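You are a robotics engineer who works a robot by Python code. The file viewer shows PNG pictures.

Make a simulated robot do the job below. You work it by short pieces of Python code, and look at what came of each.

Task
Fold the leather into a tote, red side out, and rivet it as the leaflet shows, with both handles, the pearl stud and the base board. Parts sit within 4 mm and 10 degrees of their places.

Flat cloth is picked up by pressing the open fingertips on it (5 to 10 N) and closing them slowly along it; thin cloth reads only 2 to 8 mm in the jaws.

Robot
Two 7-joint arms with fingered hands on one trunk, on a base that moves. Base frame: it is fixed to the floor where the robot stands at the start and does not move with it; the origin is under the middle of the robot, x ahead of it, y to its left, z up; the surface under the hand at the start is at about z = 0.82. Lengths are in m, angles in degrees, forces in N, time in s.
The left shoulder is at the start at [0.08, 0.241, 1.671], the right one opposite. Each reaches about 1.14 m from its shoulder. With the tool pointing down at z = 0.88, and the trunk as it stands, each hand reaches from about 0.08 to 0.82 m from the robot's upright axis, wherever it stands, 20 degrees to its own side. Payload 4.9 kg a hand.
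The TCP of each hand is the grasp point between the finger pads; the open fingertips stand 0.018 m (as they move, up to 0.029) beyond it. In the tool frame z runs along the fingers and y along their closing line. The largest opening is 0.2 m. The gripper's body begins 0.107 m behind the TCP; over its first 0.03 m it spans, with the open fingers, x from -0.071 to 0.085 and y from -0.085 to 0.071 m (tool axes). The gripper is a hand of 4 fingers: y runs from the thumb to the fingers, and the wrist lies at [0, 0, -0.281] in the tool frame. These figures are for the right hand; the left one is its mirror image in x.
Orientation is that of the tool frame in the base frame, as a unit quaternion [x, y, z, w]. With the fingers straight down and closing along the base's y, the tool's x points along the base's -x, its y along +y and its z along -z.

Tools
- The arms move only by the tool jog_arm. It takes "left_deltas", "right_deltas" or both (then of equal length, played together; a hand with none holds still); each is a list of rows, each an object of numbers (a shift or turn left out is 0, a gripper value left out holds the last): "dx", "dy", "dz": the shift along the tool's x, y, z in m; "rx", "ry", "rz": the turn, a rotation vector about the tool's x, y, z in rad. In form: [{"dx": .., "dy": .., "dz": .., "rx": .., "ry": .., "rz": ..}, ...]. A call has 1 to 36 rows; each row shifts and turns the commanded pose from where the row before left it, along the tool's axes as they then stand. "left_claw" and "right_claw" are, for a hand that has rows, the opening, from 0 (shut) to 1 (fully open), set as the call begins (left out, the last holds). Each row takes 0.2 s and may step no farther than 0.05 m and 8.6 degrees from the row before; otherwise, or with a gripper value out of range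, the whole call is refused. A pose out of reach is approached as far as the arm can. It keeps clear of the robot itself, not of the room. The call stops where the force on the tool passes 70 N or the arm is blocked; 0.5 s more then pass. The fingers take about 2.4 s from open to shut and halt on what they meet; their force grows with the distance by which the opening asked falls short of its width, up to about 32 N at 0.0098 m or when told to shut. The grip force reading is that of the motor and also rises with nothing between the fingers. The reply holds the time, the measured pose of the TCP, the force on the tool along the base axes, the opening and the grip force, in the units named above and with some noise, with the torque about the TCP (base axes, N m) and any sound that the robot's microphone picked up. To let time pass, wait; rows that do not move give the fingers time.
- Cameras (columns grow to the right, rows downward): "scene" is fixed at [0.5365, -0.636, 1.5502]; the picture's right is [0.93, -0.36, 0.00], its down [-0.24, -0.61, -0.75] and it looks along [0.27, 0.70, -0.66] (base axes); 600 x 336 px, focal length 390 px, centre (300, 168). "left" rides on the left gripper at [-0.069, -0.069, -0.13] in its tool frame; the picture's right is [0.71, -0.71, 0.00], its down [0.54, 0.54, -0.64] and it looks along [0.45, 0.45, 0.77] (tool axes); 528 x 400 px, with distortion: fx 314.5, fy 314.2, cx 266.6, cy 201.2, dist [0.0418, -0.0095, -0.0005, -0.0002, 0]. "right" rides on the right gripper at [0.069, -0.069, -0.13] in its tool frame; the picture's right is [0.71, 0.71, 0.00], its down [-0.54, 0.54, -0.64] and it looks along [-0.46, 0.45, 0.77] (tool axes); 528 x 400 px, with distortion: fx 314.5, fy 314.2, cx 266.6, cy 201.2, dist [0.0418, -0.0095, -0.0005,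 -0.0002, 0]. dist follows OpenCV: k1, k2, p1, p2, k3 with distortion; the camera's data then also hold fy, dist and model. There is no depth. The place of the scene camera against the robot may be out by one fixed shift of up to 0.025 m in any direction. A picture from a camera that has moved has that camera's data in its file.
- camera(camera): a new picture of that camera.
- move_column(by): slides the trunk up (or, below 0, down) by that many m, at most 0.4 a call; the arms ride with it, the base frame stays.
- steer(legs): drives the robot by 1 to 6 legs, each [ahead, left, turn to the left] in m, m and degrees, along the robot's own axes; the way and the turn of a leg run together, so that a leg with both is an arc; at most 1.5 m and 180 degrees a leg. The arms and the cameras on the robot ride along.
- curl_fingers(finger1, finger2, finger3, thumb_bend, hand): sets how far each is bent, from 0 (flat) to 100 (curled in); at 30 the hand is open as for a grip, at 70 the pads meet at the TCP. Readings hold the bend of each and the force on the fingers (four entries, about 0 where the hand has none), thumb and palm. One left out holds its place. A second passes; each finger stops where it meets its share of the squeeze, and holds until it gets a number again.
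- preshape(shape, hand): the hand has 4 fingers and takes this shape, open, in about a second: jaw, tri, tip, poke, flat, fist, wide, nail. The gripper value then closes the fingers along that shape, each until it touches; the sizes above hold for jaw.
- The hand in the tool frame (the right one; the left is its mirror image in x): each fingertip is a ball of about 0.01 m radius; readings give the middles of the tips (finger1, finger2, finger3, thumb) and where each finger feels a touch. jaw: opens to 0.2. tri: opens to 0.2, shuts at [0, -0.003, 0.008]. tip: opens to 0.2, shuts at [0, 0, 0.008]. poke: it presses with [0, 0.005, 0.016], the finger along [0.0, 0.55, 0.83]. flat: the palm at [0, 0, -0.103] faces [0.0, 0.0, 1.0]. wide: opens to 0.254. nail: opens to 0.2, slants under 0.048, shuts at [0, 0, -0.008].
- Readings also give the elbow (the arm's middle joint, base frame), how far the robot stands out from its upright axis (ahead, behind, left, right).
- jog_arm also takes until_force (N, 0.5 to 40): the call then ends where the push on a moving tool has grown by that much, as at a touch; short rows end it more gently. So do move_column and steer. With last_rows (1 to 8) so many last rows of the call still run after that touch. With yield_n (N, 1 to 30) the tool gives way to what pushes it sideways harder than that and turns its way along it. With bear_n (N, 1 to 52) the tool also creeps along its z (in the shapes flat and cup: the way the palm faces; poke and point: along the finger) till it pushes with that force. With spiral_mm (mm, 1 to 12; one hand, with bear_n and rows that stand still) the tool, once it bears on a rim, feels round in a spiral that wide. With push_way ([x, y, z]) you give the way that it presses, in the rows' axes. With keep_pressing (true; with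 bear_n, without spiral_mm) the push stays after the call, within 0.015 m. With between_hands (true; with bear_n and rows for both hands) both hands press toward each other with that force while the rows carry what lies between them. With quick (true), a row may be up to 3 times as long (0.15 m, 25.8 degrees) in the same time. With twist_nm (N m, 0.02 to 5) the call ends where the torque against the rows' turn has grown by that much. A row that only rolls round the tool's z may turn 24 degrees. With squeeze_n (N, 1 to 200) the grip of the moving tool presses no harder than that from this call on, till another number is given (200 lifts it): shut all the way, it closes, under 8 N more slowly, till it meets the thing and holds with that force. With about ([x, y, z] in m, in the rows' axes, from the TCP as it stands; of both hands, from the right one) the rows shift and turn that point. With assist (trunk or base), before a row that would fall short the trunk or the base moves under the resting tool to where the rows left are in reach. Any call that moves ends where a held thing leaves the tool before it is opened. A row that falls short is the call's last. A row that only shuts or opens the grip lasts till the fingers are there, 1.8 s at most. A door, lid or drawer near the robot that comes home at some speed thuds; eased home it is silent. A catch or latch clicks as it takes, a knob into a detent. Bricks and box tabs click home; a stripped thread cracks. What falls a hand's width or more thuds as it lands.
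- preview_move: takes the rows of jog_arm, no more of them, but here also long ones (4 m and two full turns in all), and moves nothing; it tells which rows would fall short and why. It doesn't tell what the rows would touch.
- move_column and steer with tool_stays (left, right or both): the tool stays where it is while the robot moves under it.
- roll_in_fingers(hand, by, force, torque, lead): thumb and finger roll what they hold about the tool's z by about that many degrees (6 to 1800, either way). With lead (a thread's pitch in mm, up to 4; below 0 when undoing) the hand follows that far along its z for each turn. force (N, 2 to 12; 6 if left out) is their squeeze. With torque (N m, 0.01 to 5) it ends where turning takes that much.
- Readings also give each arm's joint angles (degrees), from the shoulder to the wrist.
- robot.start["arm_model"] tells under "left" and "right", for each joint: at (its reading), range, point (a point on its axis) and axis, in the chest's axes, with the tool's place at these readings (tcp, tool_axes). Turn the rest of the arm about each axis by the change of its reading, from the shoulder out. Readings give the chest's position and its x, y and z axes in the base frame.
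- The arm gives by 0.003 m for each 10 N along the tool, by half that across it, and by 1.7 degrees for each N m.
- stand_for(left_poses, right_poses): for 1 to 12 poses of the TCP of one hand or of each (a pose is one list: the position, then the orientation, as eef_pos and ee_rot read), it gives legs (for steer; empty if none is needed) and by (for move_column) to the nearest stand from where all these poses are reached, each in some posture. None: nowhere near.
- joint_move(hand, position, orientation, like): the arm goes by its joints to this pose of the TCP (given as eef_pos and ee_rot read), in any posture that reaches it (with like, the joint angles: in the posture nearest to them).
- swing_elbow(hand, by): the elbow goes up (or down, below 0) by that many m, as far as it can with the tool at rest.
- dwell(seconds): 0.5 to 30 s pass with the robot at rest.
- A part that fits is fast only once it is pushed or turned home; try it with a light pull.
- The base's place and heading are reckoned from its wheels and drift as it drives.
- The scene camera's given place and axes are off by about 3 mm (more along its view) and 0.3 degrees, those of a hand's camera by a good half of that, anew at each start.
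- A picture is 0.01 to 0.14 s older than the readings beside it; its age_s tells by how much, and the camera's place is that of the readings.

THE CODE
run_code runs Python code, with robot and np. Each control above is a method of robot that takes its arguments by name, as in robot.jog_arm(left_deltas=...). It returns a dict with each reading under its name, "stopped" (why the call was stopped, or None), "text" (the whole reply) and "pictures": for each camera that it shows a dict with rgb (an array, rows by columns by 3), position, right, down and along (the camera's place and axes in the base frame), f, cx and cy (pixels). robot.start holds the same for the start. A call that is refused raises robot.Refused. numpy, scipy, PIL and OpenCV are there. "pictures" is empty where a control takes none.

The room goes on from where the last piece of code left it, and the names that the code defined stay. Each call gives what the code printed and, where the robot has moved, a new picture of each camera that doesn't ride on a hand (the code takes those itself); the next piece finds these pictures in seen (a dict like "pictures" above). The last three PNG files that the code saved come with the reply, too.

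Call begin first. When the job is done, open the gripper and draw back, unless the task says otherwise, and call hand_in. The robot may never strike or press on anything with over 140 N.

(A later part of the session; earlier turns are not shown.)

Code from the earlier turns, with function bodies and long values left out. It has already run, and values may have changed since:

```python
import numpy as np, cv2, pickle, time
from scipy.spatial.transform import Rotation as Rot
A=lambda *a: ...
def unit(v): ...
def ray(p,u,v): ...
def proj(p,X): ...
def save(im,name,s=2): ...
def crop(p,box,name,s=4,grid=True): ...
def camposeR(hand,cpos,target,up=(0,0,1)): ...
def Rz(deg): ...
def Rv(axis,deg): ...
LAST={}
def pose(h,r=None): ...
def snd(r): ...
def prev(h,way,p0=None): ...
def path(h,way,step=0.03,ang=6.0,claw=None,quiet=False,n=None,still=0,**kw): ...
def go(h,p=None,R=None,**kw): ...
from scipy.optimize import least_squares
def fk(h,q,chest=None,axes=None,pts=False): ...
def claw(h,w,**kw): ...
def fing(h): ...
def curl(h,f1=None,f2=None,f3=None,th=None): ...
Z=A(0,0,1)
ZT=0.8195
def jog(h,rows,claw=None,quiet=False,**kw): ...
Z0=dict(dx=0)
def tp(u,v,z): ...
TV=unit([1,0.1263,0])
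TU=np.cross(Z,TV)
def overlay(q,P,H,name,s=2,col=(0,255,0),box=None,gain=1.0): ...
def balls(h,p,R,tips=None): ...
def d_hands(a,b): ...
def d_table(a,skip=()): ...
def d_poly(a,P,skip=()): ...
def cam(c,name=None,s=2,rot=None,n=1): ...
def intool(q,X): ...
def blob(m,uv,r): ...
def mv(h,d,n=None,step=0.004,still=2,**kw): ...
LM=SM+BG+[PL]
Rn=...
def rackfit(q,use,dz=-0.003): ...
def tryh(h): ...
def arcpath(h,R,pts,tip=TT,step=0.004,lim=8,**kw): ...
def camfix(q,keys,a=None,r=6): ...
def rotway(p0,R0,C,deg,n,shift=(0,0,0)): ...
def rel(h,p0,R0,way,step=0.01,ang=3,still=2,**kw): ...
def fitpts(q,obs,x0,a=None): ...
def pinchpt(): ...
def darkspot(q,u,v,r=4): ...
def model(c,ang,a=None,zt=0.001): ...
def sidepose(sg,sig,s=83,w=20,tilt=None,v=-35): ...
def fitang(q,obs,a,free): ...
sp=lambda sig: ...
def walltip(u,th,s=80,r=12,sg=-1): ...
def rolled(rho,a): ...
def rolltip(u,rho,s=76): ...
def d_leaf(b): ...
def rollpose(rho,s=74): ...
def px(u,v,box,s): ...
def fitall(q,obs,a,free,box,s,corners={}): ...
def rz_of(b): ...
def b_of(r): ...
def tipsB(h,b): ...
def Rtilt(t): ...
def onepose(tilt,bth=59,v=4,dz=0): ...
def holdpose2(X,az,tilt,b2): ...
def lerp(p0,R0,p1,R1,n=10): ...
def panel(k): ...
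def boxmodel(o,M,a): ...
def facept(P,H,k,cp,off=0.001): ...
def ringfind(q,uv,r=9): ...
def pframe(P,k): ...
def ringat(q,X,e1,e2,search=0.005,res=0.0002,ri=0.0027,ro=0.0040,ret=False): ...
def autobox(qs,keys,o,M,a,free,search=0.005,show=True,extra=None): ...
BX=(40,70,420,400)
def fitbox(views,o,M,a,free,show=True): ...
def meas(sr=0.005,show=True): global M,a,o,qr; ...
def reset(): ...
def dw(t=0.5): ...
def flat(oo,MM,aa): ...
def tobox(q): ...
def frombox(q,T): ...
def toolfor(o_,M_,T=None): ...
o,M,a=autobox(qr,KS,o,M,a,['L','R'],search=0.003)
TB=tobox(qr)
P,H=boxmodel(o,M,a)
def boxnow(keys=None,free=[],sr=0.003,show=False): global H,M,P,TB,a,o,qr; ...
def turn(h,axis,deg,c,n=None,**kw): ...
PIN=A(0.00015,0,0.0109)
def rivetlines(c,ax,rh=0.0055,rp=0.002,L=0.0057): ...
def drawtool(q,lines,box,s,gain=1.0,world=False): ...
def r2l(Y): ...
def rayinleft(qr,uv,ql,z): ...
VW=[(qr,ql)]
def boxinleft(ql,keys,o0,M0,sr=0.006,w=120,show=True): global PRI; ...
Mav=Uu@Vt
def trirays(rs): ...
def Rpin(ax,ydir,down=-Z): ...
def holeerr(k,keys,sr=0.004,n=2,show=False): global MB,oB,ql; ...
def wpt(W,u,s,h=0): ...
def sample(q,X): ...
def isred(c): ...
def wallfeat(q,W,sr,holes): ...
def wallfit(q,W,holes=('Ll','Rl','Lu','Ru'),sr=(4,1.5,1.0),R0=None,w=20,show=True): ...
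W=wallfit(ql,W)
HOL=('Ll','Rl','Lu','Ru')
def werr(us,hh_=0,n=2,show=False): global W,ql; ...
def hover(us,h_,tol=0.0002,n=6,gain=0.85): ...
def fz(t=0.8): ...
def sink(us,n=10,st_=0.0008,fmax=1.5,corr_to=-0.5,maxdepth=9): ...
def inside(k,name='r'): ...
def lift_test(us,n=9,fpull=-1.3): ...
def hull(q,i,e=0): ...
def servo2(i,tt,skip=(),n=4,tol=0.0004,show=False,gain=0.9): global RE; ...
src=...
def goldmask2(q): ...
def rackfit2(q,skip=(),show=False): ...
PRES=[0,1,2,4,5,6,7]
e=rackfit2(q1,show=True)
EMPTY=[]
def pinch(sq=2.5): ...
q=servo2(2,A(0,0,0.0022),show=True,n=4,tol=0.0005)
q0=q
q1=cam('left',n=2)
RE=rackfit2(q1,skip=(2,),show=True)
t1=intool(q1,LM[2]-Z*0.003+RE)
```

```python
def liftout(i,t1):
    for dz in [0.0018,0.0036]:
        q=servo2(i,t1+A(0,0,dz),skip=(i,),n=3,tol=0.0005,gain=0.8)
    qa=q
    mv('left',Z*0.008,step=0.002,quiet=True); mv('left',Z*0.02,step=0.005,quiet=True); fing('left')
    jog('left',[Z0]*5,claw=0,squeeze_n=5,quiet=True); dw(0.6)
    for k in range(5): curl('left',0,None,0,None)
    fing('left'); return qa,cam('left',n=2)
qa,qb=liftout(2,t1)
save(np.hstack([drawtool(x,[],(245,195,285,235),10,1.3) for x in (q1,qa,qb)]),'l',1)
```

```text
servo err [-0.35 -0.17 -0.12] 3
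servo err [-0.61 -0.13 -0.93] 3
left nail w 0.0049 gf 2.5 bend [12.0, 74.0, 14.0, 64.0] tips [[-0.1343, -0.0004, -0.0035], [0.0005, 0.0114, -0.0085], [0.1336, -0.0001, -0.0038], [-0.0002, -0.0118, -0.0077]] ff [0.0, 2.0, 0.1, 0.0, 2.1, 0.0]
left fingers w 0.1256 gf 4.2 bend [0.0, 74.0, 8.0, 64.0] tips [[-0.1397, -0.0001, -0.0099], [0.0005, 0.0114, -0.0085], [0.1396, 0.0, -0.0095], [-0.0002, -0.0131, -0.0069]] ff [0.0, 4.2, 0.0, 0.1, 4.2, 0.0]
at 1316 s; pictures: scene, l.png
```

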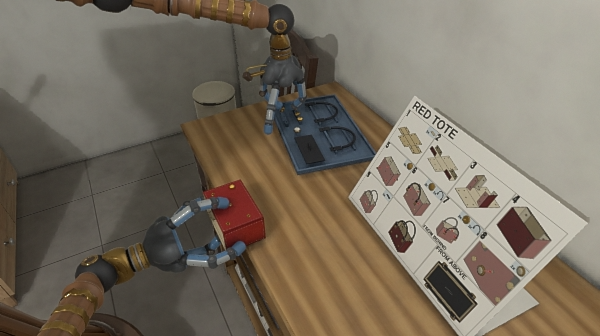

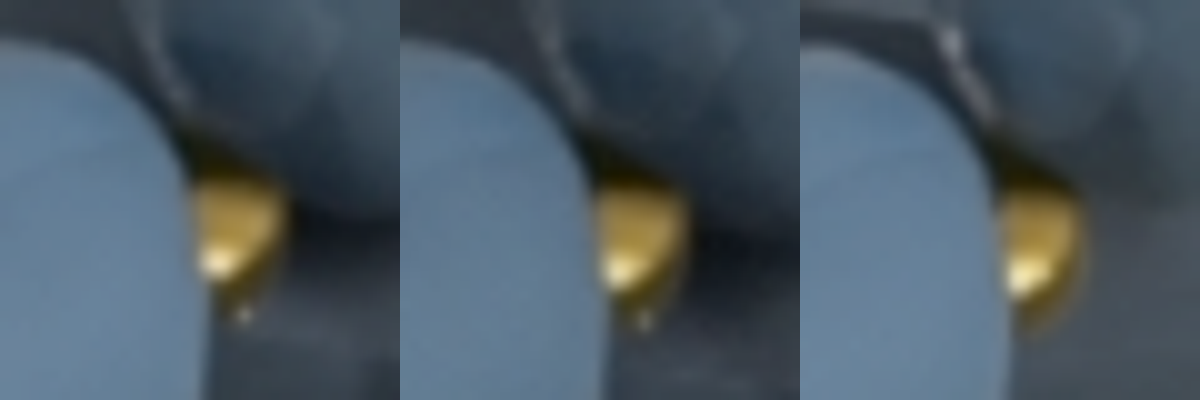

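```python
def showpin(X2=None,dths=(-45,-5,35),first=True):
    global VW,BXS
    X2=tp(50,-18,116) if X2 is None else X2; VW=[]; BXS=[]; ims=[]
    p0,R0=pose('left'); R=Rz(44.4+dths[0])@Rn
    if first: path('left',[(A(p0[0]-0.04,p0[1]-0.02,0.985),R0),(X2+Z*0.06+TU*0.04,R),(X2-R@PIN,R)],step=0.018,ang=4,quiet=True)
    for dth in dths:
        R=Rz(44.4+dth)@Rn; go('left',X2-R@PIN,R,ang=5,still=3,quiet=True)
        qr=cam('right',n=4); ql=cam('left',n=3); VW.append((qr,ql))
        u,v=proj(qr,X2); b_=(int(u-22),int(v-28),int(u+18),int(v+14)); BXS.append(b_); ims.append(drawtool(qr,[],b_,12,1.3))
    save(np.hstack(ims),'r',1); fing('left')
showpin(); boxnow(free=['R'],show=True)
```

```text
left fingers w 0.1258 gf 4.4 bend [0.0, 74.0, 8.0, 64.0] tips [[-0.1397, -0.0001, -0.0099], [0.0005, 0.0114, -0.0085], [0.1396, 0.0, -0.0095], [0.0002, -0.012, -0.0084]] ff [0.1, 4.0, 0.1, 0.0, 4.2, 0.0]
scores [0.15, 0.14, 0.12, 0.27, 0.2, 0.28, 0.16]
o [0.6632 0.0075 0.8582] u [-0.122  0.993  0.   ] z [-0.993 -0.122  0.01 ] {'R': 88.6} res [0.2 0.7 0.7 0.6 1.5 0.3 0.7]
box [ 0.8 53.5 38.7] u [-0.122  0.993  0.   ] z [-0.993 -0.122  0.01 ] [0.0, 3.7, 0.1, 0.1, 3.9, 0.1] [-0.6, 0.5, -1.0]
at 1330 s; pictures: scene, r.png
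```

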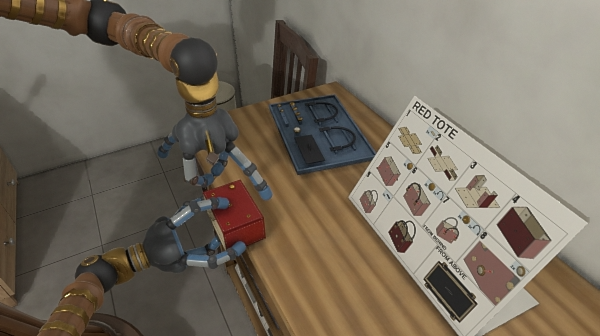

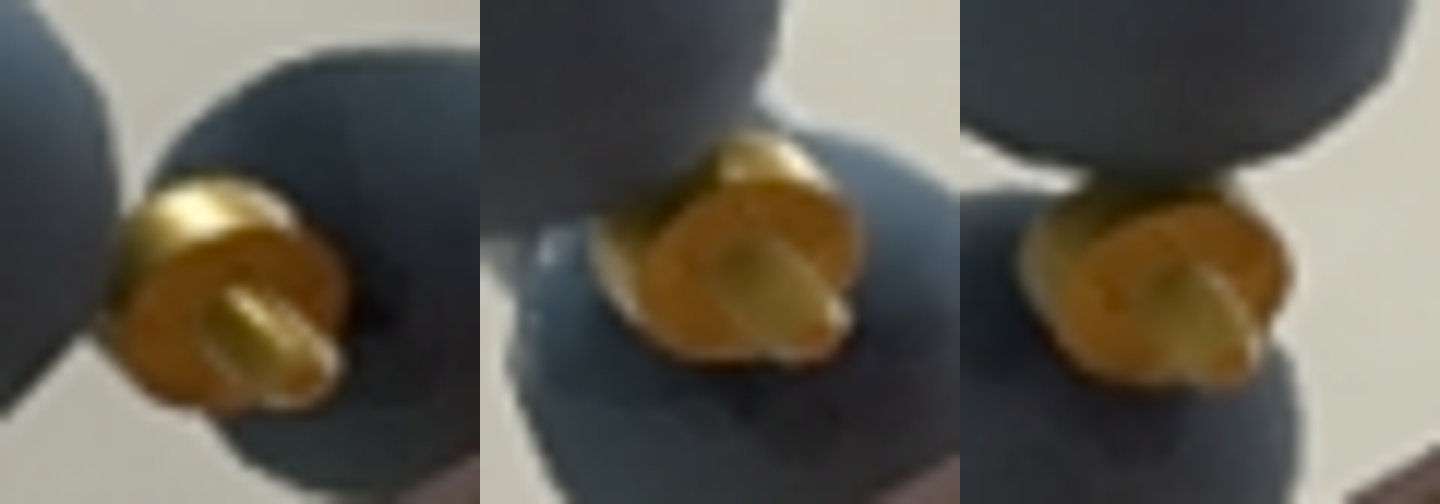

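```python
KL=['RBu','RBl','bC','LBu','fLu','fRu']; boxnow(free=['L','R'],show=True)
def Wtobox(W,top='B'):
    sg=1 if top=='B' else -1
    return W[0]-W[1][:,2]*0.037, np.stack([W[1][:,0]*sg,W[1][:,2]*sg,W[1][:,1]],1)
def locpin(pts,top='B',use_holes=None):
    RAYS=[]; sg=1 if top=='B' else -1
    for (qr_,ql_),b_,pt in zip(VW,BXS,pts):
        Wl=wallfit(ql_,W,HOL,sr=(4,1.5,1.0),R0=WR0,w=60)
        orr,Mr=frombox(qr_,TB)
        Wr=(orr+sg*Mr[:,1]*0.037,np.stack([Mr[:,0]*sg,Mr[:,2],Mr[:,1]*sg],1))
        f=lambda Y: intool(ql_,Wl[0]+(Y-Wr[0])@Wr[1]@Wl[1].T)
        RAYS.append([(f(qr_['position']),unit(f(qr_['position']+ray(qr_,*px(*c,b_,12)))-f(qr_['position']))) for c in pt])
    B_,rb=trirays([r[0] for r in RAYS]); T_,rt=trirays([r[1] for r in RAYS]); print('base',B_*1000,rb,'tip',T_*1000,rt,unit(T_-B_),np.linalg.norm(T_-B_)); return B_,T_
WR0=np.stack([Mav[:,0],Mav[:,2],Mav[:,1]],1); HOL=('Rl','Lu','Ru')
B_,T_=locpin([((234,320),(303,378)),((270,271),(332,335)),((212,293),(265,362))])
```

```text
scores [0.15, 0.13, 0.12, 0.28, 0.31, 0.16]
o [0.6637 0.0071 0.8593] u [-0.119  0.993  0.005] z [-0.993 -0.119 -0.002] {'L': 89.5, 'R': 89.2} res [0.  0.2 0.1 0.1 0.1 0.2]
box [ 0.3 53.9 39.8] u [-0.119  0.993  0.005] z [-0.993 -0.119 -0.002] [0.0, 3.7, 0.1, 0.1, 3.9, 0.1] [-0.6, 0.5, -1.0]
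wall [ 1.1 50.8 71.4] n [-0.006 -0.004  1.   ] segs 30 holes ['Rl', 'Lu', 'Ru'] med 0.07 p90 0.25
wall [ 0.7 50.7 71.2] n [-0.012 -0.004  1.   ] segs 29 holes ['Rl', 'Lu'] med 0.02 p90 0.05
wall [-0.4 50.4 71.7] n [-0.001 -0.004  1.   ] segs 21 holes ['Lu'] med 0.02 p90 0.07
base [-0.5219 -0.6301  6.3216] [np.float64(0.15), np.float64(0.43), np.float64(0.36)] tip [-0.8553  0.0654 12.1262] [np.float64(0.16), np.float64(0.43), np.float64(0.4)] [-0.0569  0.1188  0.9913] 0.005855626420471236
at 1330 s; pictures: none, as the robot has not moved
```

```python
TIP=A(-0.00065,0.0001,0.012); AX=unit(A(-0.05,0.04,1)); RI=Rpin(AX,TV)
Y=wpt(W,-51,28); br=balls('right',*pose('right'))
for dz in [0.02,0,-0.007]:
    b=balls('left',Y+Z*dz-RI@TIP,RI); print(d_hands(b,br),d_poly(b,P,skip=('th.tip','f2.tip')),d_table(b))
p0,R0=pose('left')
path('left',[(tp(45,25,135),RI),(Y+Z*0.055-RI@TIP,RI),(Y+Z*0.014-RI@TIP,RI)],step=0.01,ang=4,still=3)
ql=cam('left',n=2); save(ql['rgb'],'l',2); W=wallfit(ql,W,HOL)
```

```text
(39, 'th.1', 'f2.2') (26, 'f2.2', 'B') (95, 'f1.tip')
(32, 'th.1', 'f2.2') (6, 'f2.2', 'B') (75, 'f1.tip')
(30, 'th.1', 'f2.tip') (-1, 'f2.2', 'B') (68, 'f1.tip')
left t 1335.2 p [ 0.6419 -0.0481  0.9187] z [-0.042  0.05  -0.998] y [ 0.99   0.136 -0.035] F [-0.4, 0.5, -0.6] w 0.1258 gf 3.7 stop: None
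wall [ 0.7 50.8 73.1] n [-0.012 -0.     1.   ] segs 29 holes ['Ru'] med 0.02 p90 0.06
at 1335 s; pictures: scene, l.png
```

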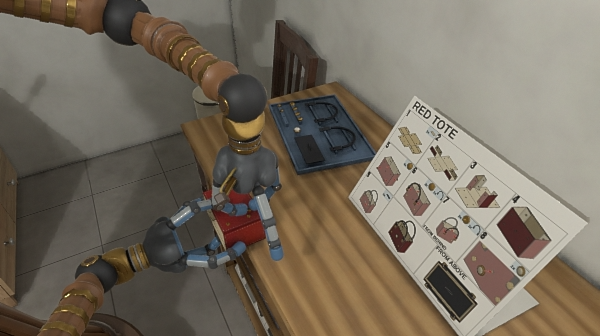

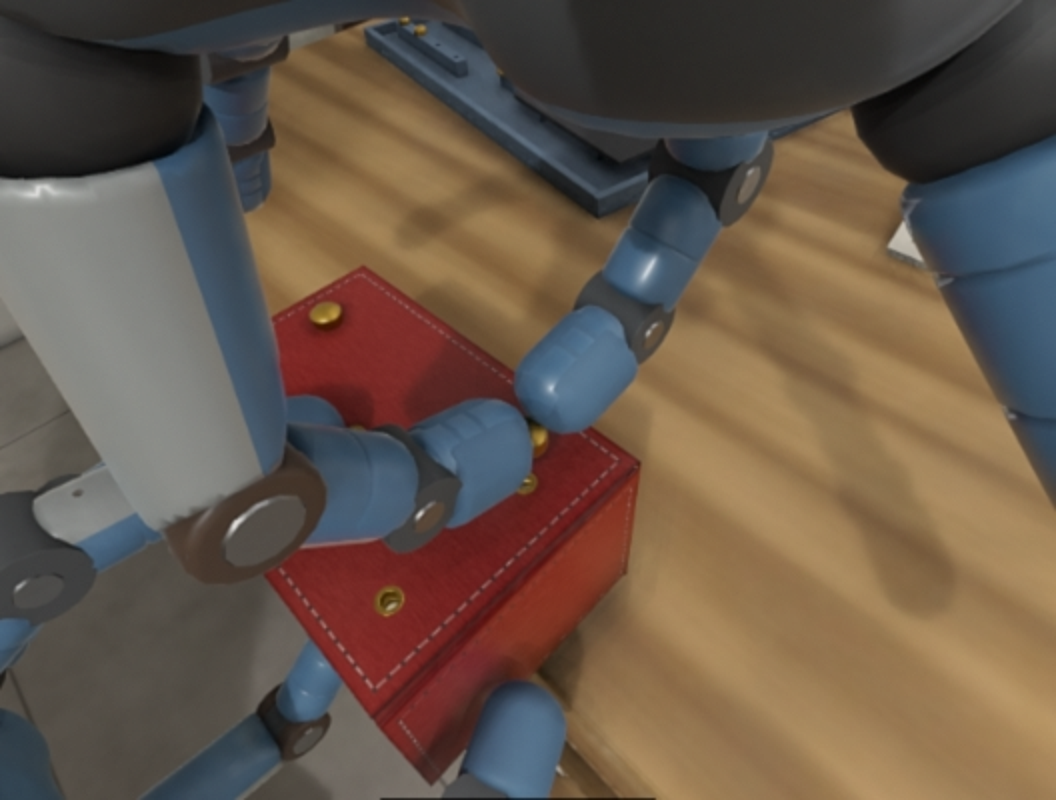

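```python
us=(-51.1,28)
hover(us,7,tol=0.0005); hover(us,3.5,tol=0.0003); hover(us,1.3); F0=fz(2); print(F0)
d=sink(us,n=10,fmax=1.6,corr_to=-1.5); inside('RBl')
```

```text
hover 7 err [ 0.34 -0.65 -0.27] its 5 [0.0, -0.6, -0.4]
hover 3.5 err [ 0.14 -0.02  0.14] its 3 [0.0, -0.4, 0.0]
hover 1.3 err [-0.16 -0.17  0.53] its 5 [-0.2, -0.4, -0.2]
[-0.2 -0.4 -0.2]
0 err [-0.14 -0.16 -0.78] F [0.5 0.8 0.7] 4.1 4.1 R 3.6 4.1 None
1 err [ 0.65 -0.42  0.02] F [-0.1  1.1 -0.4] 4.1 4.0 R 3.6 4.0 None
2 err [0.12 0.7  0.71] F [-0.7  1.4  0.9] 4.4 4.4 R 3.5 4.1 None
3 err [-0.39 -0.07  1.54] F [-0.2  0.4  0.3] 4.2 4.0 R 3.8 4.1 None
4 err [-0.52 -0.    2.42] F [0.1 0.4 0.4] 4.1 4.1 R 3.6 4.1 None
5 err [-0.53 -0.02  2.43] F [-0.6  0.6  0.5] 4.1 4.2 R 3.7 4.1 None
6 err [-0.74 -0.08  3.65] F [-1.2  0.   1.7] 3.6 5.3 R 3.7 3.5 None
box [ 0.3 54.3 39.2] u [-0.126  0.992  0.007] z [-0.992 -0.126  0.007] [0.0, 3.7, 0.1, 0.0, 3.5, 0.0] [-0.7, 0.4, 0.4]
at 1362 s; pictures: scene, r.png
```

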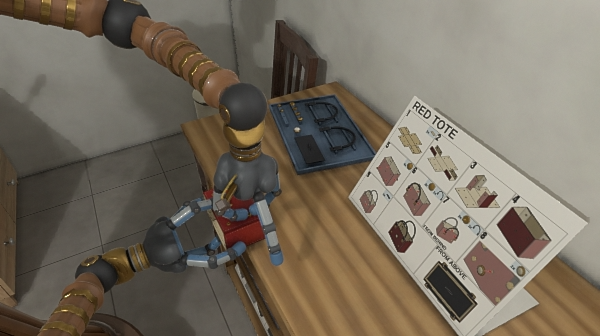

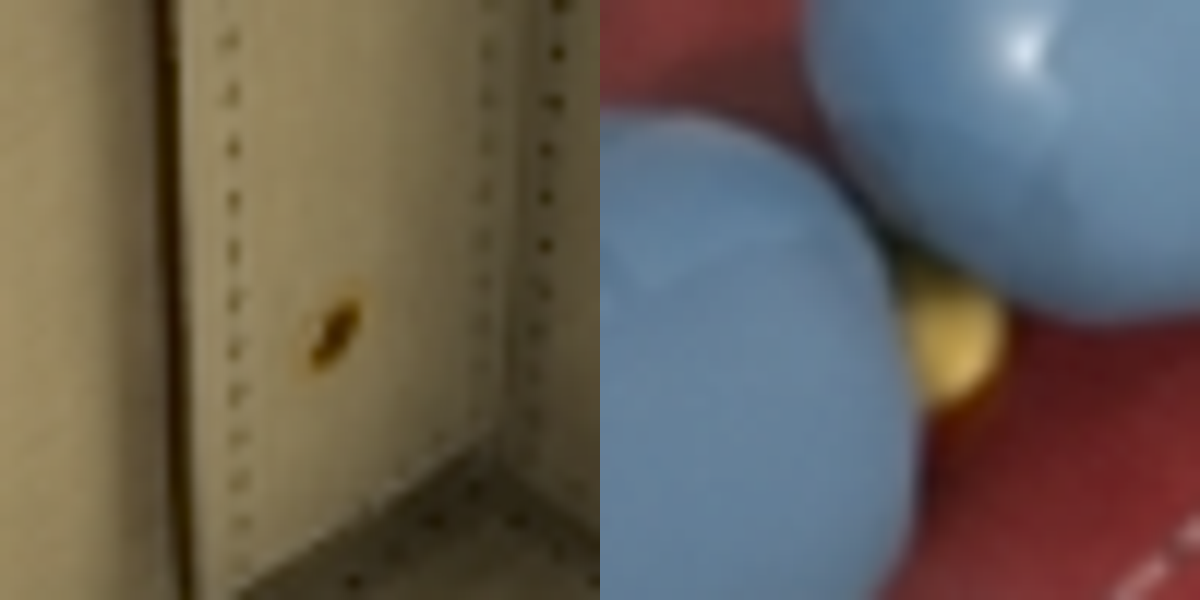

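```python
mv('left',A(-0.0006,-0.0001,0),n=1,quiet=True); print(fz()-F0,werr(us)*1000)
d=sink(us,n=7,fmax=3.0,corr_to=-9); inside('RBl')
```

```text
[-1.3  0.5  1.7] [-0.5347 -0.4213  3.4259]
0 err [-0.32  0.43  4.21] F [0.2 0.1 0.9] 4.3 4.4 R 3.4 3.9 None
1 err [0.45 0.01 4.84] F [1.1 1.2 0.4] 4.7 4.1 R 3.5 4.1 None
2 err [ 0.22 -0.6   5.59] F [-0.3  0.3  0.8] 4.3 4.3 R 3.4 4.0 None
3 err [0.28 0.18 5.84] F [0.7 0.7 1.6] 4.6 4.5 R 3.5 4.1 None
4 err [0.14 0.18 6.12] F [0.1 0.6 3.1] 5.1 5.4 R 3.5 4.2 None
box [ 0.3 53.9 38.7] u [-0.123  0.992  0.008] z [-0.992 -0.123  0.007] [0.0, 3.5, 0.1, 0.0, 4.2, 0.0] [0.2, 0.8, -0.9]
at 1371 s; pictures: scene, r.png
```

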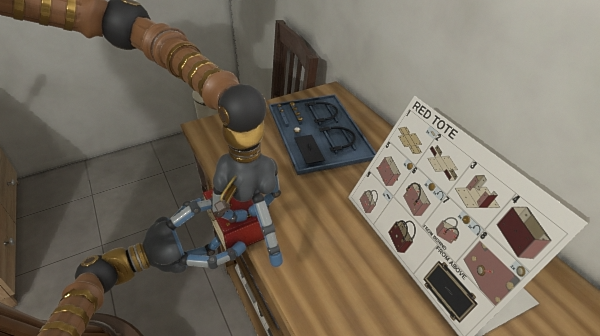

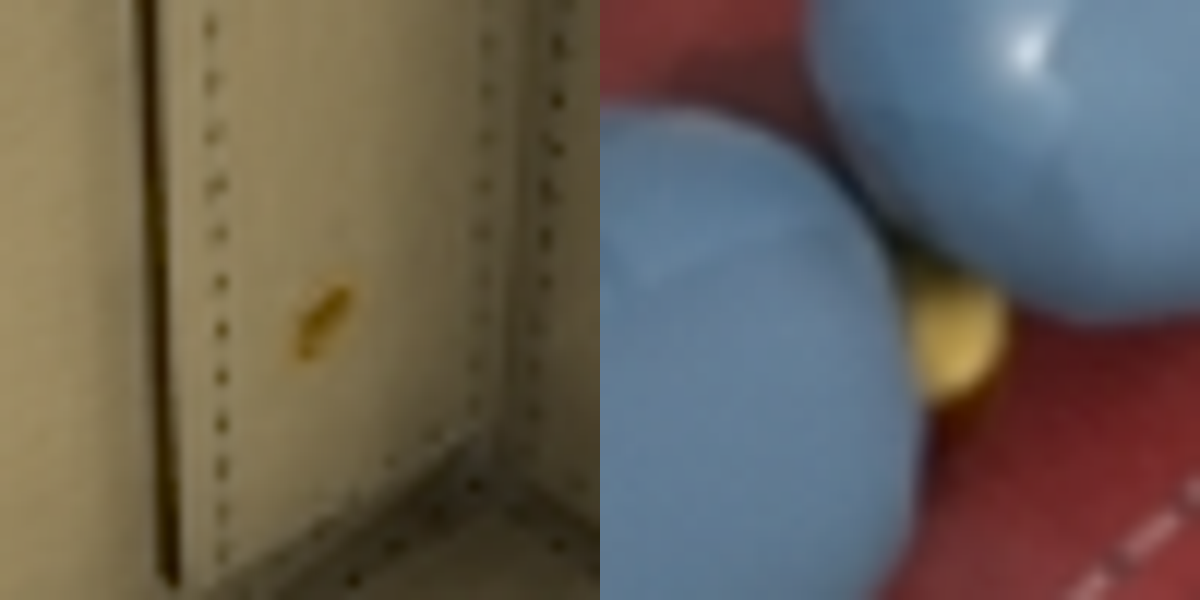

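```python
HEARD=[]
_snd=snd
def snd(r):
    for l in r['text'].split('\n'):
        if l.lower().startswith('heard'): HEARD.append((r['t'],l))
    _snd(r)
d=sink(us,n=6,fmax=8.0,corr_to=-9,maxdepth=10); inside('RBl'); print(HEARD)
```

```text
>> heard: snap
0 err [0.1  0.06 6.34] F [1.  0.1 5. ] 6.5 4.8 R 3.3 4.5 None
1 err [0.12 0.08 6.43] F [1.4 0.1 6.3] 7.6 5.4 R 3.3 4.3 None
2 err [0.05 0.14 6.44] F [0.  0.5 6.9] 6.8 6.7 R 3.3 4.3 None
3 err [0.09 0.09 7.01] F [ 2.1 -0.7  9.2] 9.4 7.1 R 3.3 4.5 None
box [ 0.3 53.7 38.6] u [-0.123  0.992  0.008] z [-0.992 -0.124  0.005] [0.0, 3.3, 0.0, 0.0, 4.5, 0.0] [-0.3, -0.4, -0.7]
[(1372.1, 'heard: snap')]
at 1377 s; pictures: scene, r.png
```

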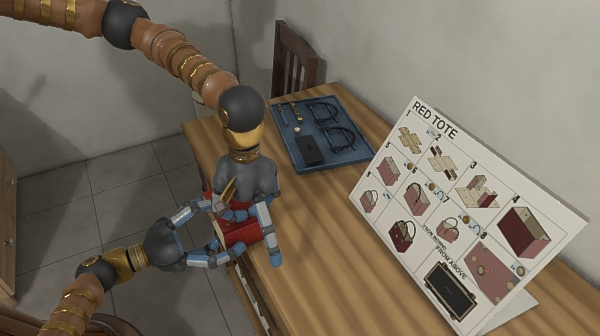

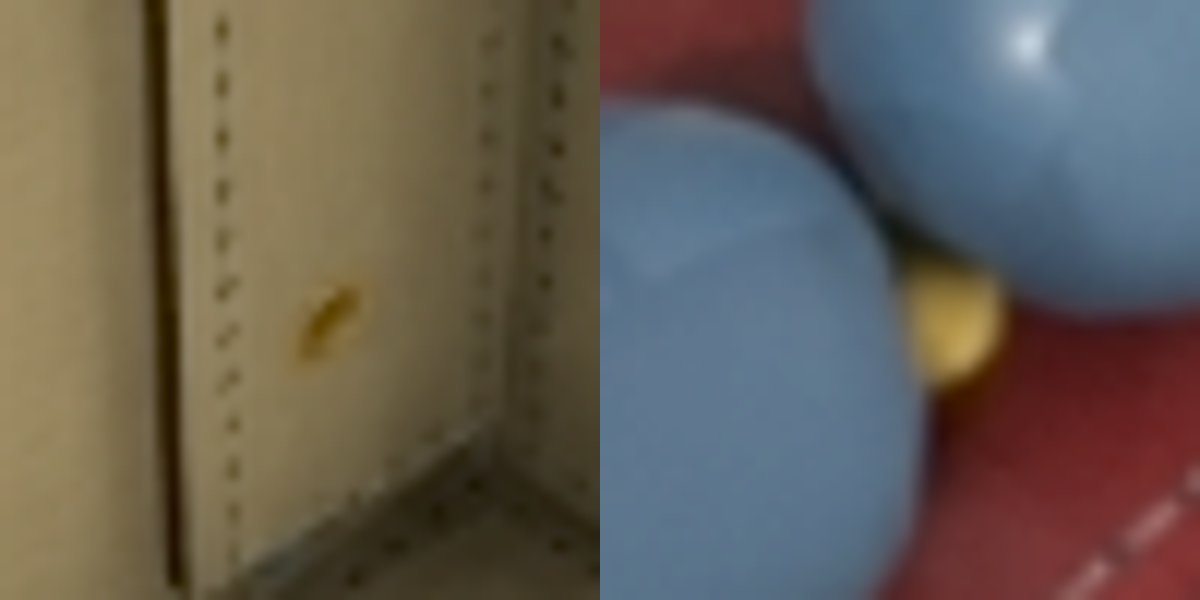

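```python
lift_test(us,n=9)
mv('left',-Z*0.0015,n=2,quiet=True)
jog('left',[Z0]*3,claw=0.085,squeeze_n=2,quiet=True); fing('left')
mv('left',Z*0.05,step=0.008,quiet=True); ql=cam('left','l')
KL=['RBu','bC','LBu','fLu','fRu']
qr=cam('right',n=3); crop(qr,BX,'r',3,grid=False)
```

```text
0 err [0.1  0.1  6.91] F [2.  0.2 7.3] 8.8 6.2 R 3.3 4.5 None
1 err [0.04 0.13 6.77] F [-0.5  0.9  5.3] 6.7 5.9 R 3.3 4.4 None
2 err [-0.02  0.12  6.58] F [-0.2  0.7  4.3] 5.6 4.9 R 3.4 4.4 None
3 err [0.04 0.1  6.19] F [ 1.3 -0.8  1. ] 4.5 3.4 R 3.6 4.2 None
4 err [0.03 0.1  6.18] F [ 0.8  0.  -0.4] 4.5 3.4 R 3.5 4.2 None
5 err [0.01 0.15 5.76] F [-0.1  0.3 -1.7] 3.4 3.2 R 4.2 3.4 None
left nail w 0.0157 gf 0.1 bend [0.0, 72.0, 0.0, 62.0] tips [[-0.1441, -0.0002, -0.0119], [0.0001, 0.0179, -0.0079], [0.1447, -0.0003, -0.0116], [0.0002, -0.0172, -0.0071]] ff [0.0, 0.0, 0.0, 0.0, 0.0, 0.1]
at 1391 s; pictures: scene, l.png, r.png
```

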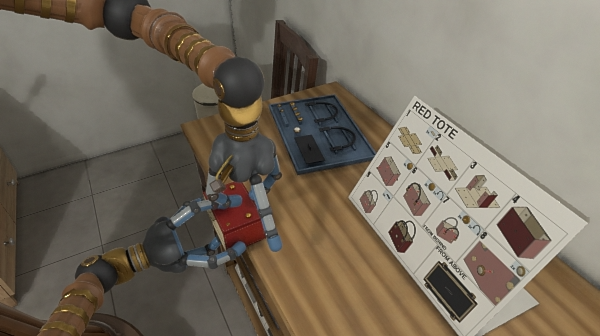

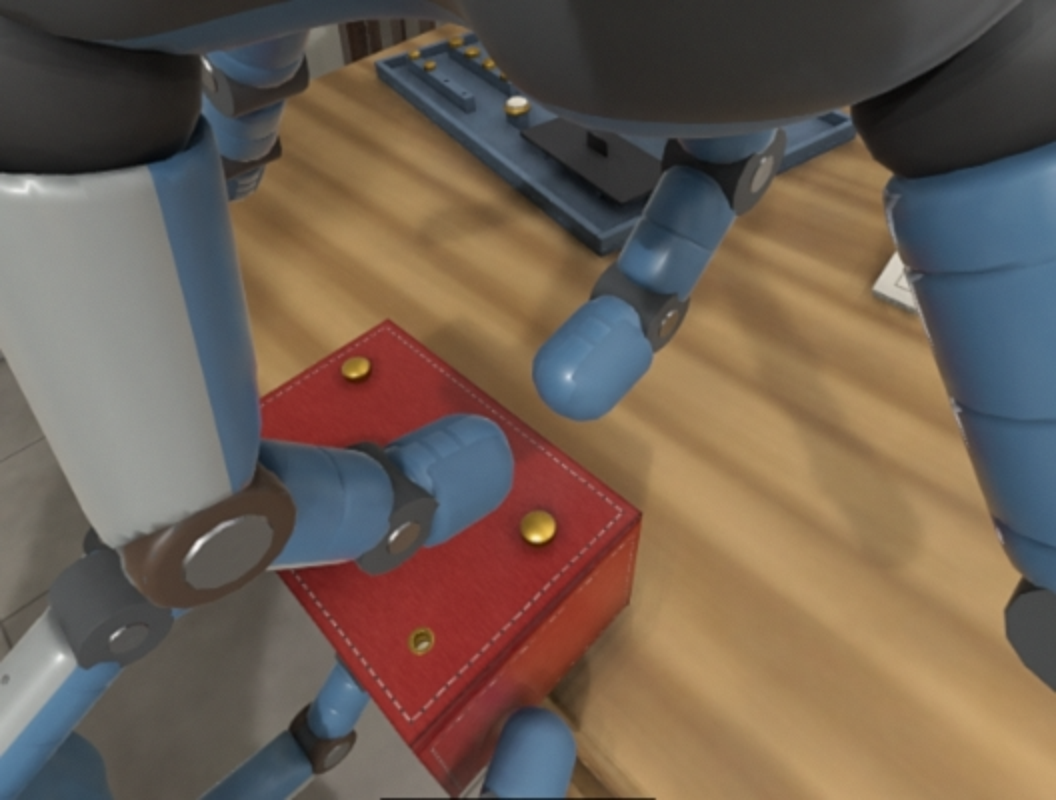

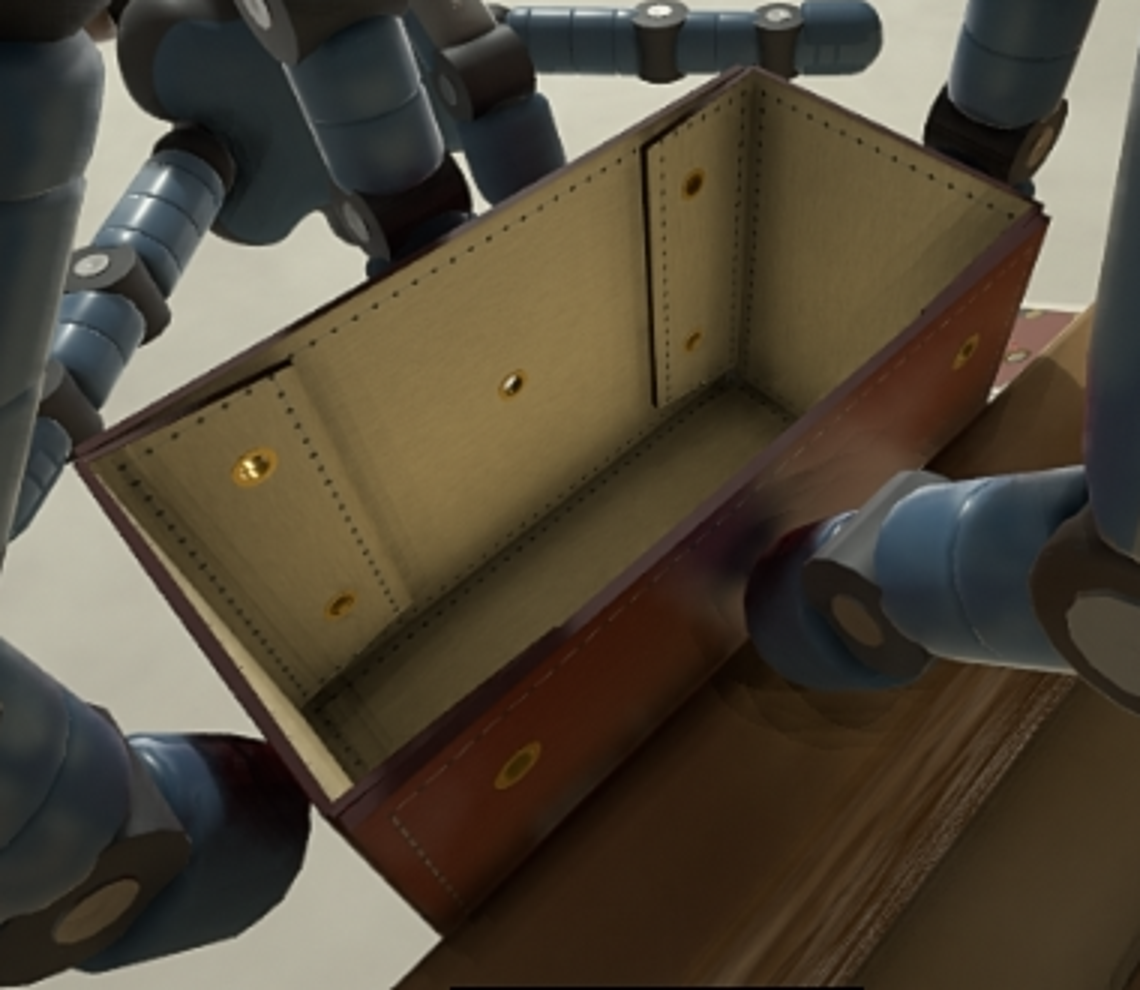

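```python
KL=['RBu','RBl','bC','LBu','LBl','fLu','fRu']; boxnow(free=['L','R'],show=True)
pL,RL=camposeR('left',tp(420,-5,190),tp(0,0,50),up=(0,0,-1))
p0,R0=pose('left')
path('left',[(p0+Z*0.06,R0),(tp(230,40,200),Rn),(pL,RL)],step=0.025,ang=6); print(LAST['left_joint angles'])
mv('right',Z*0.065,step=0.005); boxnow()
q=A(LAST['right_joint angles']); _,Ra=fk('right',q); _,Rb=fk('right',q-[0,0,0,0,0,0,10]); w=Rot.from_matrix(Rb@Ra.T).as_rotvec(); print(q,w@TV)
sg=np.sign(w@TV); c=o.copy(); p0,R0=pose('right'); bl=balls('left',*pose('left'))
way=[(c+Rv(TV,sg*t)@(p0-c),Rv(TV,sg*t)@R0) for t in range(15,181,15)]
for p,R in way[::2]:
    b=balls('right',p,R); P_,_=boxmodel(p+R@TB[0],R@TB[1],a); print(d_table(b),d_hands(b,bl)[0],round(min(x[2] for v in P_.values() for x in v)-ZT,3))
print(prev('right',way)[:300])
```

```text
scores [0.16, 0.16, 0.12, 0.26, 0.18, 0.27, 0.15]
o [0.6632 0.0071 0.8574] u [-0.121  0.993  0.004] z [-0.992 -0.121  0.016] {'L': 89.8, 'R': 88.9} res [0.7 0.9 1.1 0.4 0.6 0.3 0.8]
box [ 0.5 53.4 37.9] u [-0.121  0.993  0.004] z [-0.992 -0.121  0.016] [0.0, 3.7, 0.1, 0.1, 4.1, 0.0] [-0.1, -0.2, 0.4]
left t 1397.5 p [0.5761 0.2672 0.9523] z [ 0.074 -0.527 -0.846] y [-0.62  -0.689  0.375] F [0.2, 0.1, -0.7] w 0.0158 gf 0.1 stop: None
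[77.9, 69.4, -103.9, 113.0, 89.6, -63.6, -95.3]
right t 1400.6 p [ 0.5864 -0.0034  0.9111] z [0.989 0.14  0.039] y [-0.041  0.011  0.999] F [0.2, -0.5, -0.4] w 0.0721 gf 4.4 stop: None
box [ -0.4  53.9 104.5] u [-0.119  0.993  0.001] z [-0.993 -0.119  0.007] [0.1, 3.5, 0.2, 0.0, 4.4, 0.0] [0.2, -0.5, -0.4]
[  64.9   33.2 -140.2  105.7  -75.7  -69.2  101.1] -0.17436036209177833
(39, 'th.1') 170 0.051
(30, 'f1.tip') 183 0.029
(17, 'f1.tip') 172 0.027
(24, 'f1.tip') 182 0.027
(49, 'f1.tip') 160 0.029
(50, 'f2.2') 145 0.051
every row is in reach
right fingertips at the last pose, as now bent (base frame): [[0.602, -0.081, 0.937], [0.594, -0.001, 0.88], [0.585, 0.081, 0.934], [0.596, -0.001, 0.969]]
at 1401 s; pictures: scene
```

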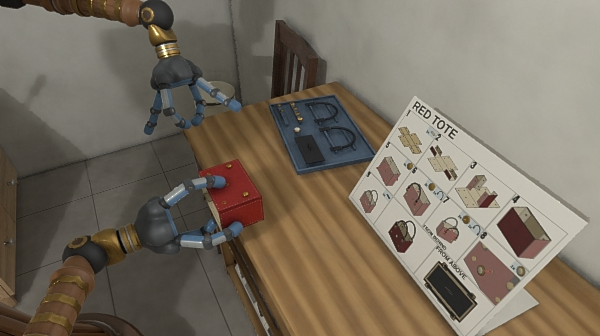

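```python
curl('right',44,None,44,None); dw(0.6); fing('right')
path('right',way,step=0.02,ang=5,still=2); fing('right'); print(LAST['right_joint angles'])
KL=['RBu','bC','LBu','fLu','fLl','fRu','RBl','LBl']; boxnow(free=[],sr=0.005,show=True)
overlay(qr,P,H,'r',2); ql=cam('left','l')
```

```text
right fingers w 0.0696 gf 4.7 bend [43.0, 52.0, 43.0, 60.0] tips [[0.076, 0.0004, 0.0076], [-0.0011, 0.0539, 0.0113], [-0.0771, -0.0008, 0.0079], [0.0005, -0.0362, 0.0078]] ff [2.3, 2.2, 2.2, 0.0, 2.0, 0.1]
right t 1410.6 p [ 0.586  -0.004   0.9345] z [ 0.993  0.107 -0.045] y [-0.043 -0.018 -0.999] F [0.1, -0.5, -0.3] w 0.0693 gf 6.6 stop: None
right fingers w 0.0693 gf 6.6 bend [43.0, 51.0, 43.0, 60.0] tips [[0.0762, -0.0006, 0.0076], [-0.0016, 0.0553, 0.0121], [-0.076, 0.0003, 0.0081], [0.0007, -0.0337, 0.0077]] ff [3.4, 3.6, 3.3, 0.0, 3.1, 0.0]
[37.4, 50.9, -136.9, 112.4, -52.7, -94.3, -73.9]
scores [0.16, 0.0, 0.23, 0.19, 0.13, 0.14, 0.22, 0.25]
o [0.667  0.0074 0.9216] u [ 0.113 -0.994 -0.003] z [-0.993 -0.113 -0.011] {} res [3.2 3.2 2.8 0.8 2.1 0.5 1. ]
box [  0.2  57.3 102.1] u [ 0.113 -0.994 -0.003] z [-0.993 -0.113 -0.011] [3.4, 3.6, 3.3, 0.0, 3.1, 0.0] [0.1, -0.5, -0.3]
at 1411 s; pictures: scene, r.png, l.png
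```

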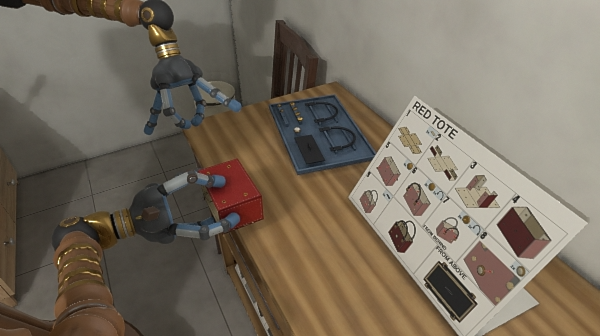

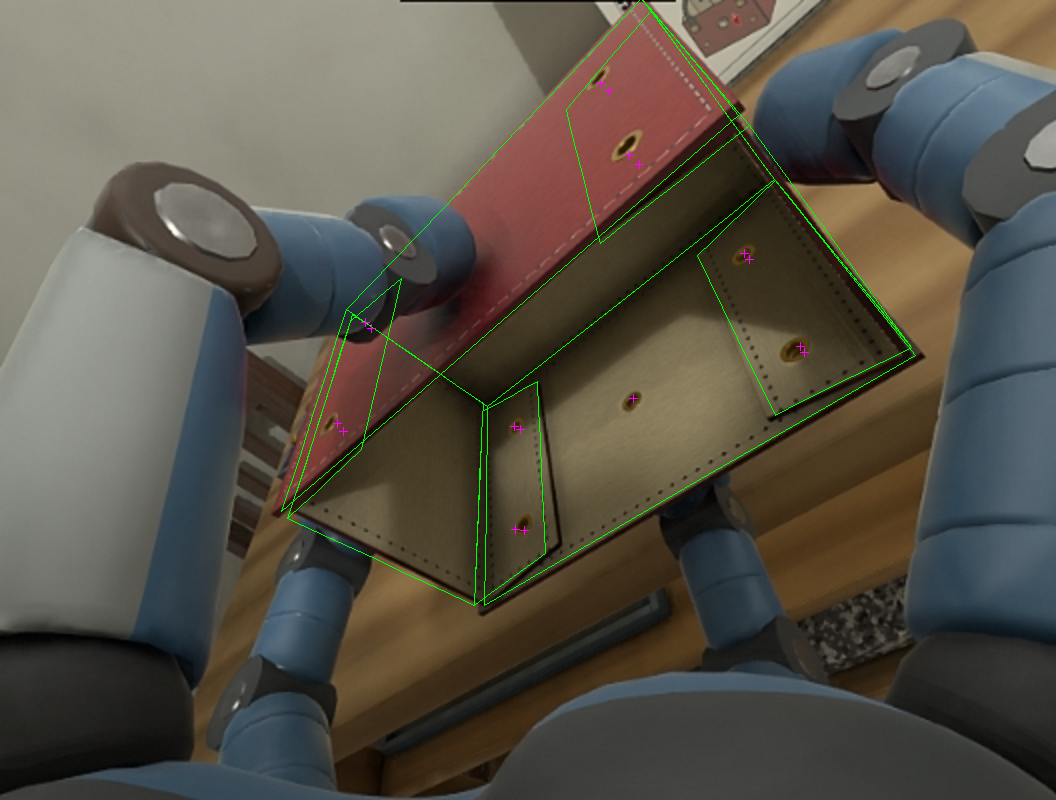

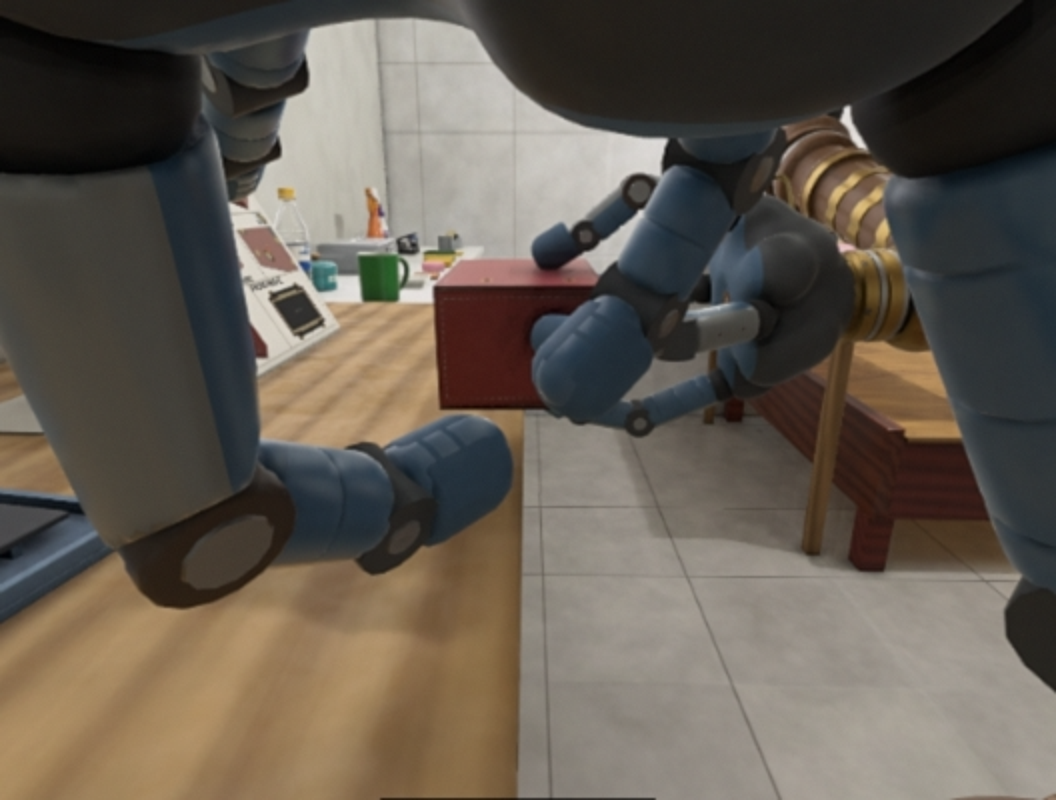

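```python
boxnow(free=['L','R'],sr=0.005,show=True)
curl('right',39.5,None,39.5,None); dw(1.0); fing('right')
a.update(L=91,R=91); boxnow(free=['L','R'],sr=0.005,show=True); overlay(qr,P,H,'r',3,box=(110,0,490,330))
```

```text
scores [0.21, 0.12, 0.23, 0.19, 0.14, 0.13, 0.0, 0.25]
o [0.6636 0.0067 0.9209] u [ 0.125 -0.992  0.002] z [-0.992 -0.125  0.014] {'L': 91.8, 'R': 92.9} res [0.1 0.1 0.1 0.1 0.2 0.1 0.2]
box [ -0.   53.9 101.4] u [ 0.125 -0.992  0.002] z [-0.992 -0.125  0.014] [3.4, 3.6, 3.3, 0.0, 3.1, 0.0] [0.1, -0.5, -0.3]
right fingers w 0.0788 gf 3.6 bend [39.0, 51.0, 39.0, 59.0] tips [[0.0868, 0.0005, 0.008], [-0.0001, 0.0546, 0.0115], [-0.0867, 0.001, 0.0082], [0.0003, -0.034, 0.0071]] ff [0.0, 3.8, 0.1, 0.0, 3.1, 0.1]
scores [0.2, 0.11, 0.23, 0.2, 0.11, 0.15, 0.2, 0.25]
o [0.6623 0.0065 0.9233] u [ 0.126 -0.992 -0.   ] z [-0.992 -0.126 -0.012] {'L': 91.7, 'R': 92.9} res [0.3 0.8 0.1 0.5 0.1 0.6 1.5 0.5]
box [ -0.1  52.5 103.8] u [ 0.126 -0.992 -0.   ] z [-0.992 -0.126 -0.012] [0.0, 3.8, 0.1, 0.0, 3.1, 0.1] [-0.3, 0.0, -1.5]
at 1413 s; pictures: scene, r.png
```

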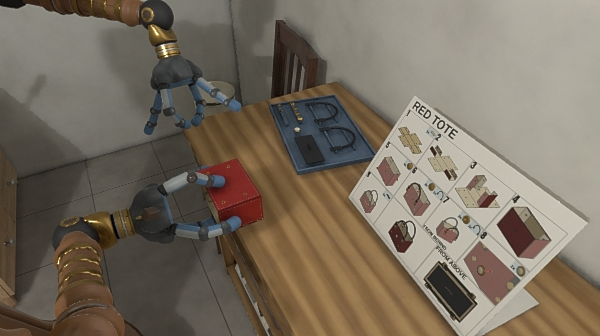

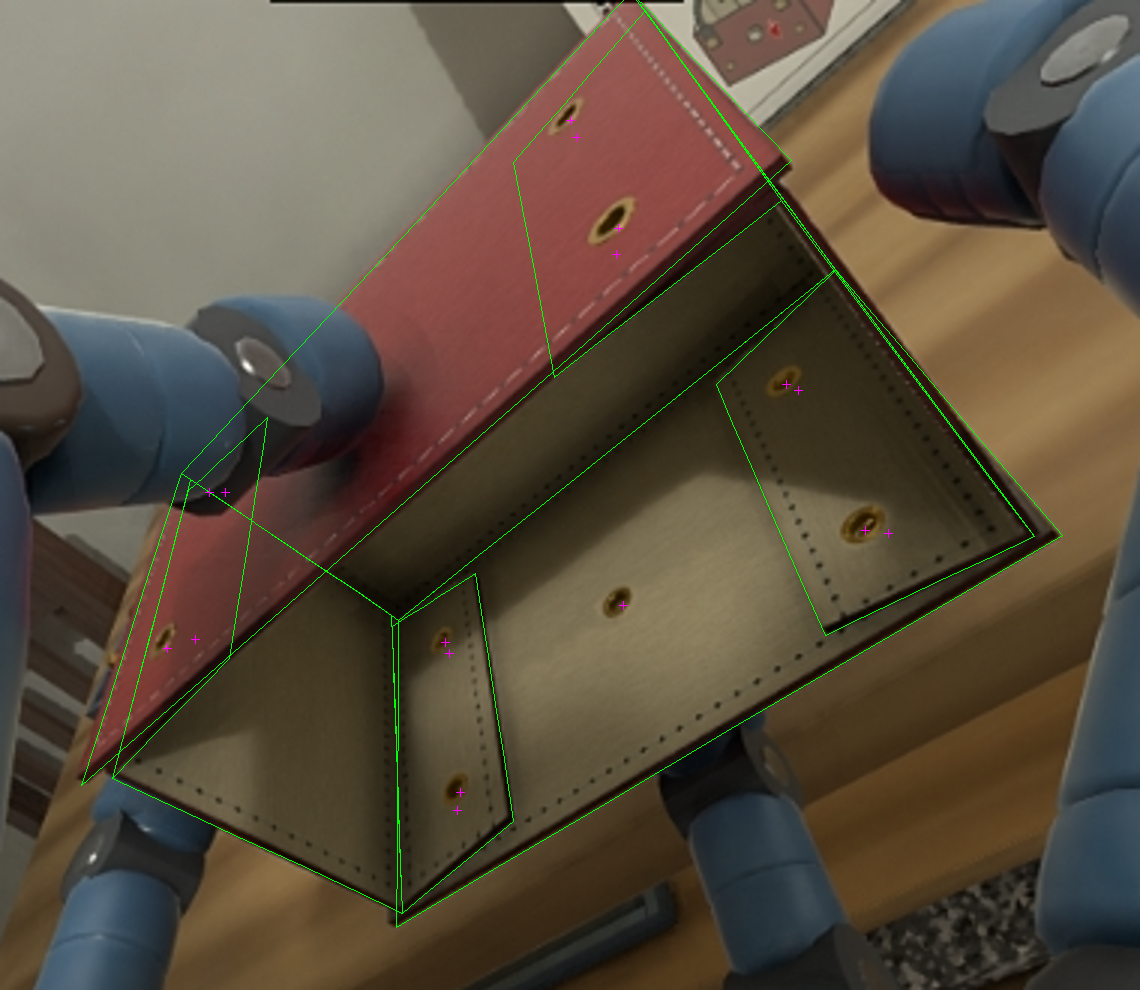

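```python
KL=['RBu','bC','LBu','fLu','fLl','fRu','LBl']; boxnow(free=['L','R'],show=True)
MF=np.stack([-TU,-Z,-TV],1); oL=tp(0,48,43); pf,Rf=toolfor(oL,MF)
print(d_table(balls('right',pf,Rf)))
go('right',pf+Z*0.012,Rf,step=0.006,still=2); boxnow()
mv('right',(oL+Z*0.004-o),step=0.002,quiet=True); boxnow()
for i in range(12):
    ff=LAST['right_finger forces']
    if ff[1]<ff[4]+0.2: break
    mv('right',-Z*0.0007,still=3,quiet=True); boxnow()
jog('left',[Z0],squeeze_n=200,quiet=True); claw('left',0.7); ql=cam('left',n=2); crop(ql,(190,130,340,280),'l',6)
```

```text
scores [0.21, 0.11, 0.23, 0.2, 0.11, 0.15, 0.25]
o [0.6627 0.0067 0.9221] u [ 0.128 -0.992  0.002] z [-0.992 -0.128 -0.001] {'L': 91.8, 'R': 92.8} res [0.2 0.2 0.1 0.2 0.5 0.3 0.2]
box [  0.1  53.  102.6] u [ 0.128 -0.992  0.002] z [-0.992 -0.128 -0.001] [0.0, 3.8, 0.1, 0.0, 3.1, 0.1] [-0.3, 0.0, -1.5]
(7, 'f2.tip')
right t 1414.8 p [ 0.5837 -0.0025  0.8878] z [ 0.993  0.11  -0.045] y [-0.043 -0.016 -0.999] F [-0.5, 0.1, -1.2] w 0.0788 gf 3.9 stop: None
box [ 1.7 49.2 55.5] u [ 0.133 -0.991  0.002] z [-0.991 -0.133 -0.003] [0.1, 3.7, 0.0, 0.1, 2.9, 0.1] [-0.5, 0.1, -1.2]
box [-1.9 49.4 47.1] u [ 0.125 -0.992 -0.   ] z [-0.992 -0.125 -0.013] [0.1, 3.7, 0.0, 0.1, 2.9, 0.1] [0.4, -0.4, 0.0]
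box [-1.6 49.4 46.9] u [ 0.128 -0.992 -0.   ] z [-0.992 -0.128 -0.011] [0.1, 3.7, 0.1, 0.0, 2.9, 0.1] [0.7, -0.5, -0.8]
box [-0.1 48.1 46.1] u [ 0.13  -0.992  0.002] z [-0.991 -0.13  -0.01 ] [0.0, 3.7, 0.0, 0.1, 3.0, 0.0] [-0.2, -0.1, -1.0]
box [-0.  48.1 46.2] u [ 0.13  -0.991  0.002] z [-0.991 -0.13  -0.011] [0.0, 3.7, 0.0, 0.1, 3.0, 0.0] [-0.1, 0.5, -0.3]
box [-3.  47.6 43.2] u [ 0.129 -0.992  0.003] z [-0.992 -0.129 -0.003] [0.0, 3.7, 0.1, 0.0, 3.1, 0.1] [0.6, 0.6, -1.2]
box [-1.3 48.9 44.3] u [ 0.131 -0.991  0.003] z [-0.991 -0.131 -0.011] [0.0, 3.8, 0.0, 0.0, 3.0, 0.0] [0.2, -0.4, -0.3]
box [-1.8 49.3 42.5] u [ 0.127 -0.992  0.001] z [-0.992 -0.127 -0.011] [0.1, 3.7, 0.0, 0.0, 3.0, 0.1] [0.5, 0.9, -1.2]
box [-1.7 49.3 42.6] u [ 0.128 -0.992  0.   ] z [-0.992 -0.128 -0.011] [0.0, 3.6, 0.0, 0.1, 3.0, 0.0] [0.1, 0.5, -0.3]
box [-1.7 48.6 43.4] u [ 0.129 -0.992  0.002] z [-0.992 -0.129 -0.016] [0.0, 2.9, 0.0, 0.0, 3.5, 0.1] [-0.6, -0.1, 0.6]
at 1426 s; pictures: scene, l.png
```

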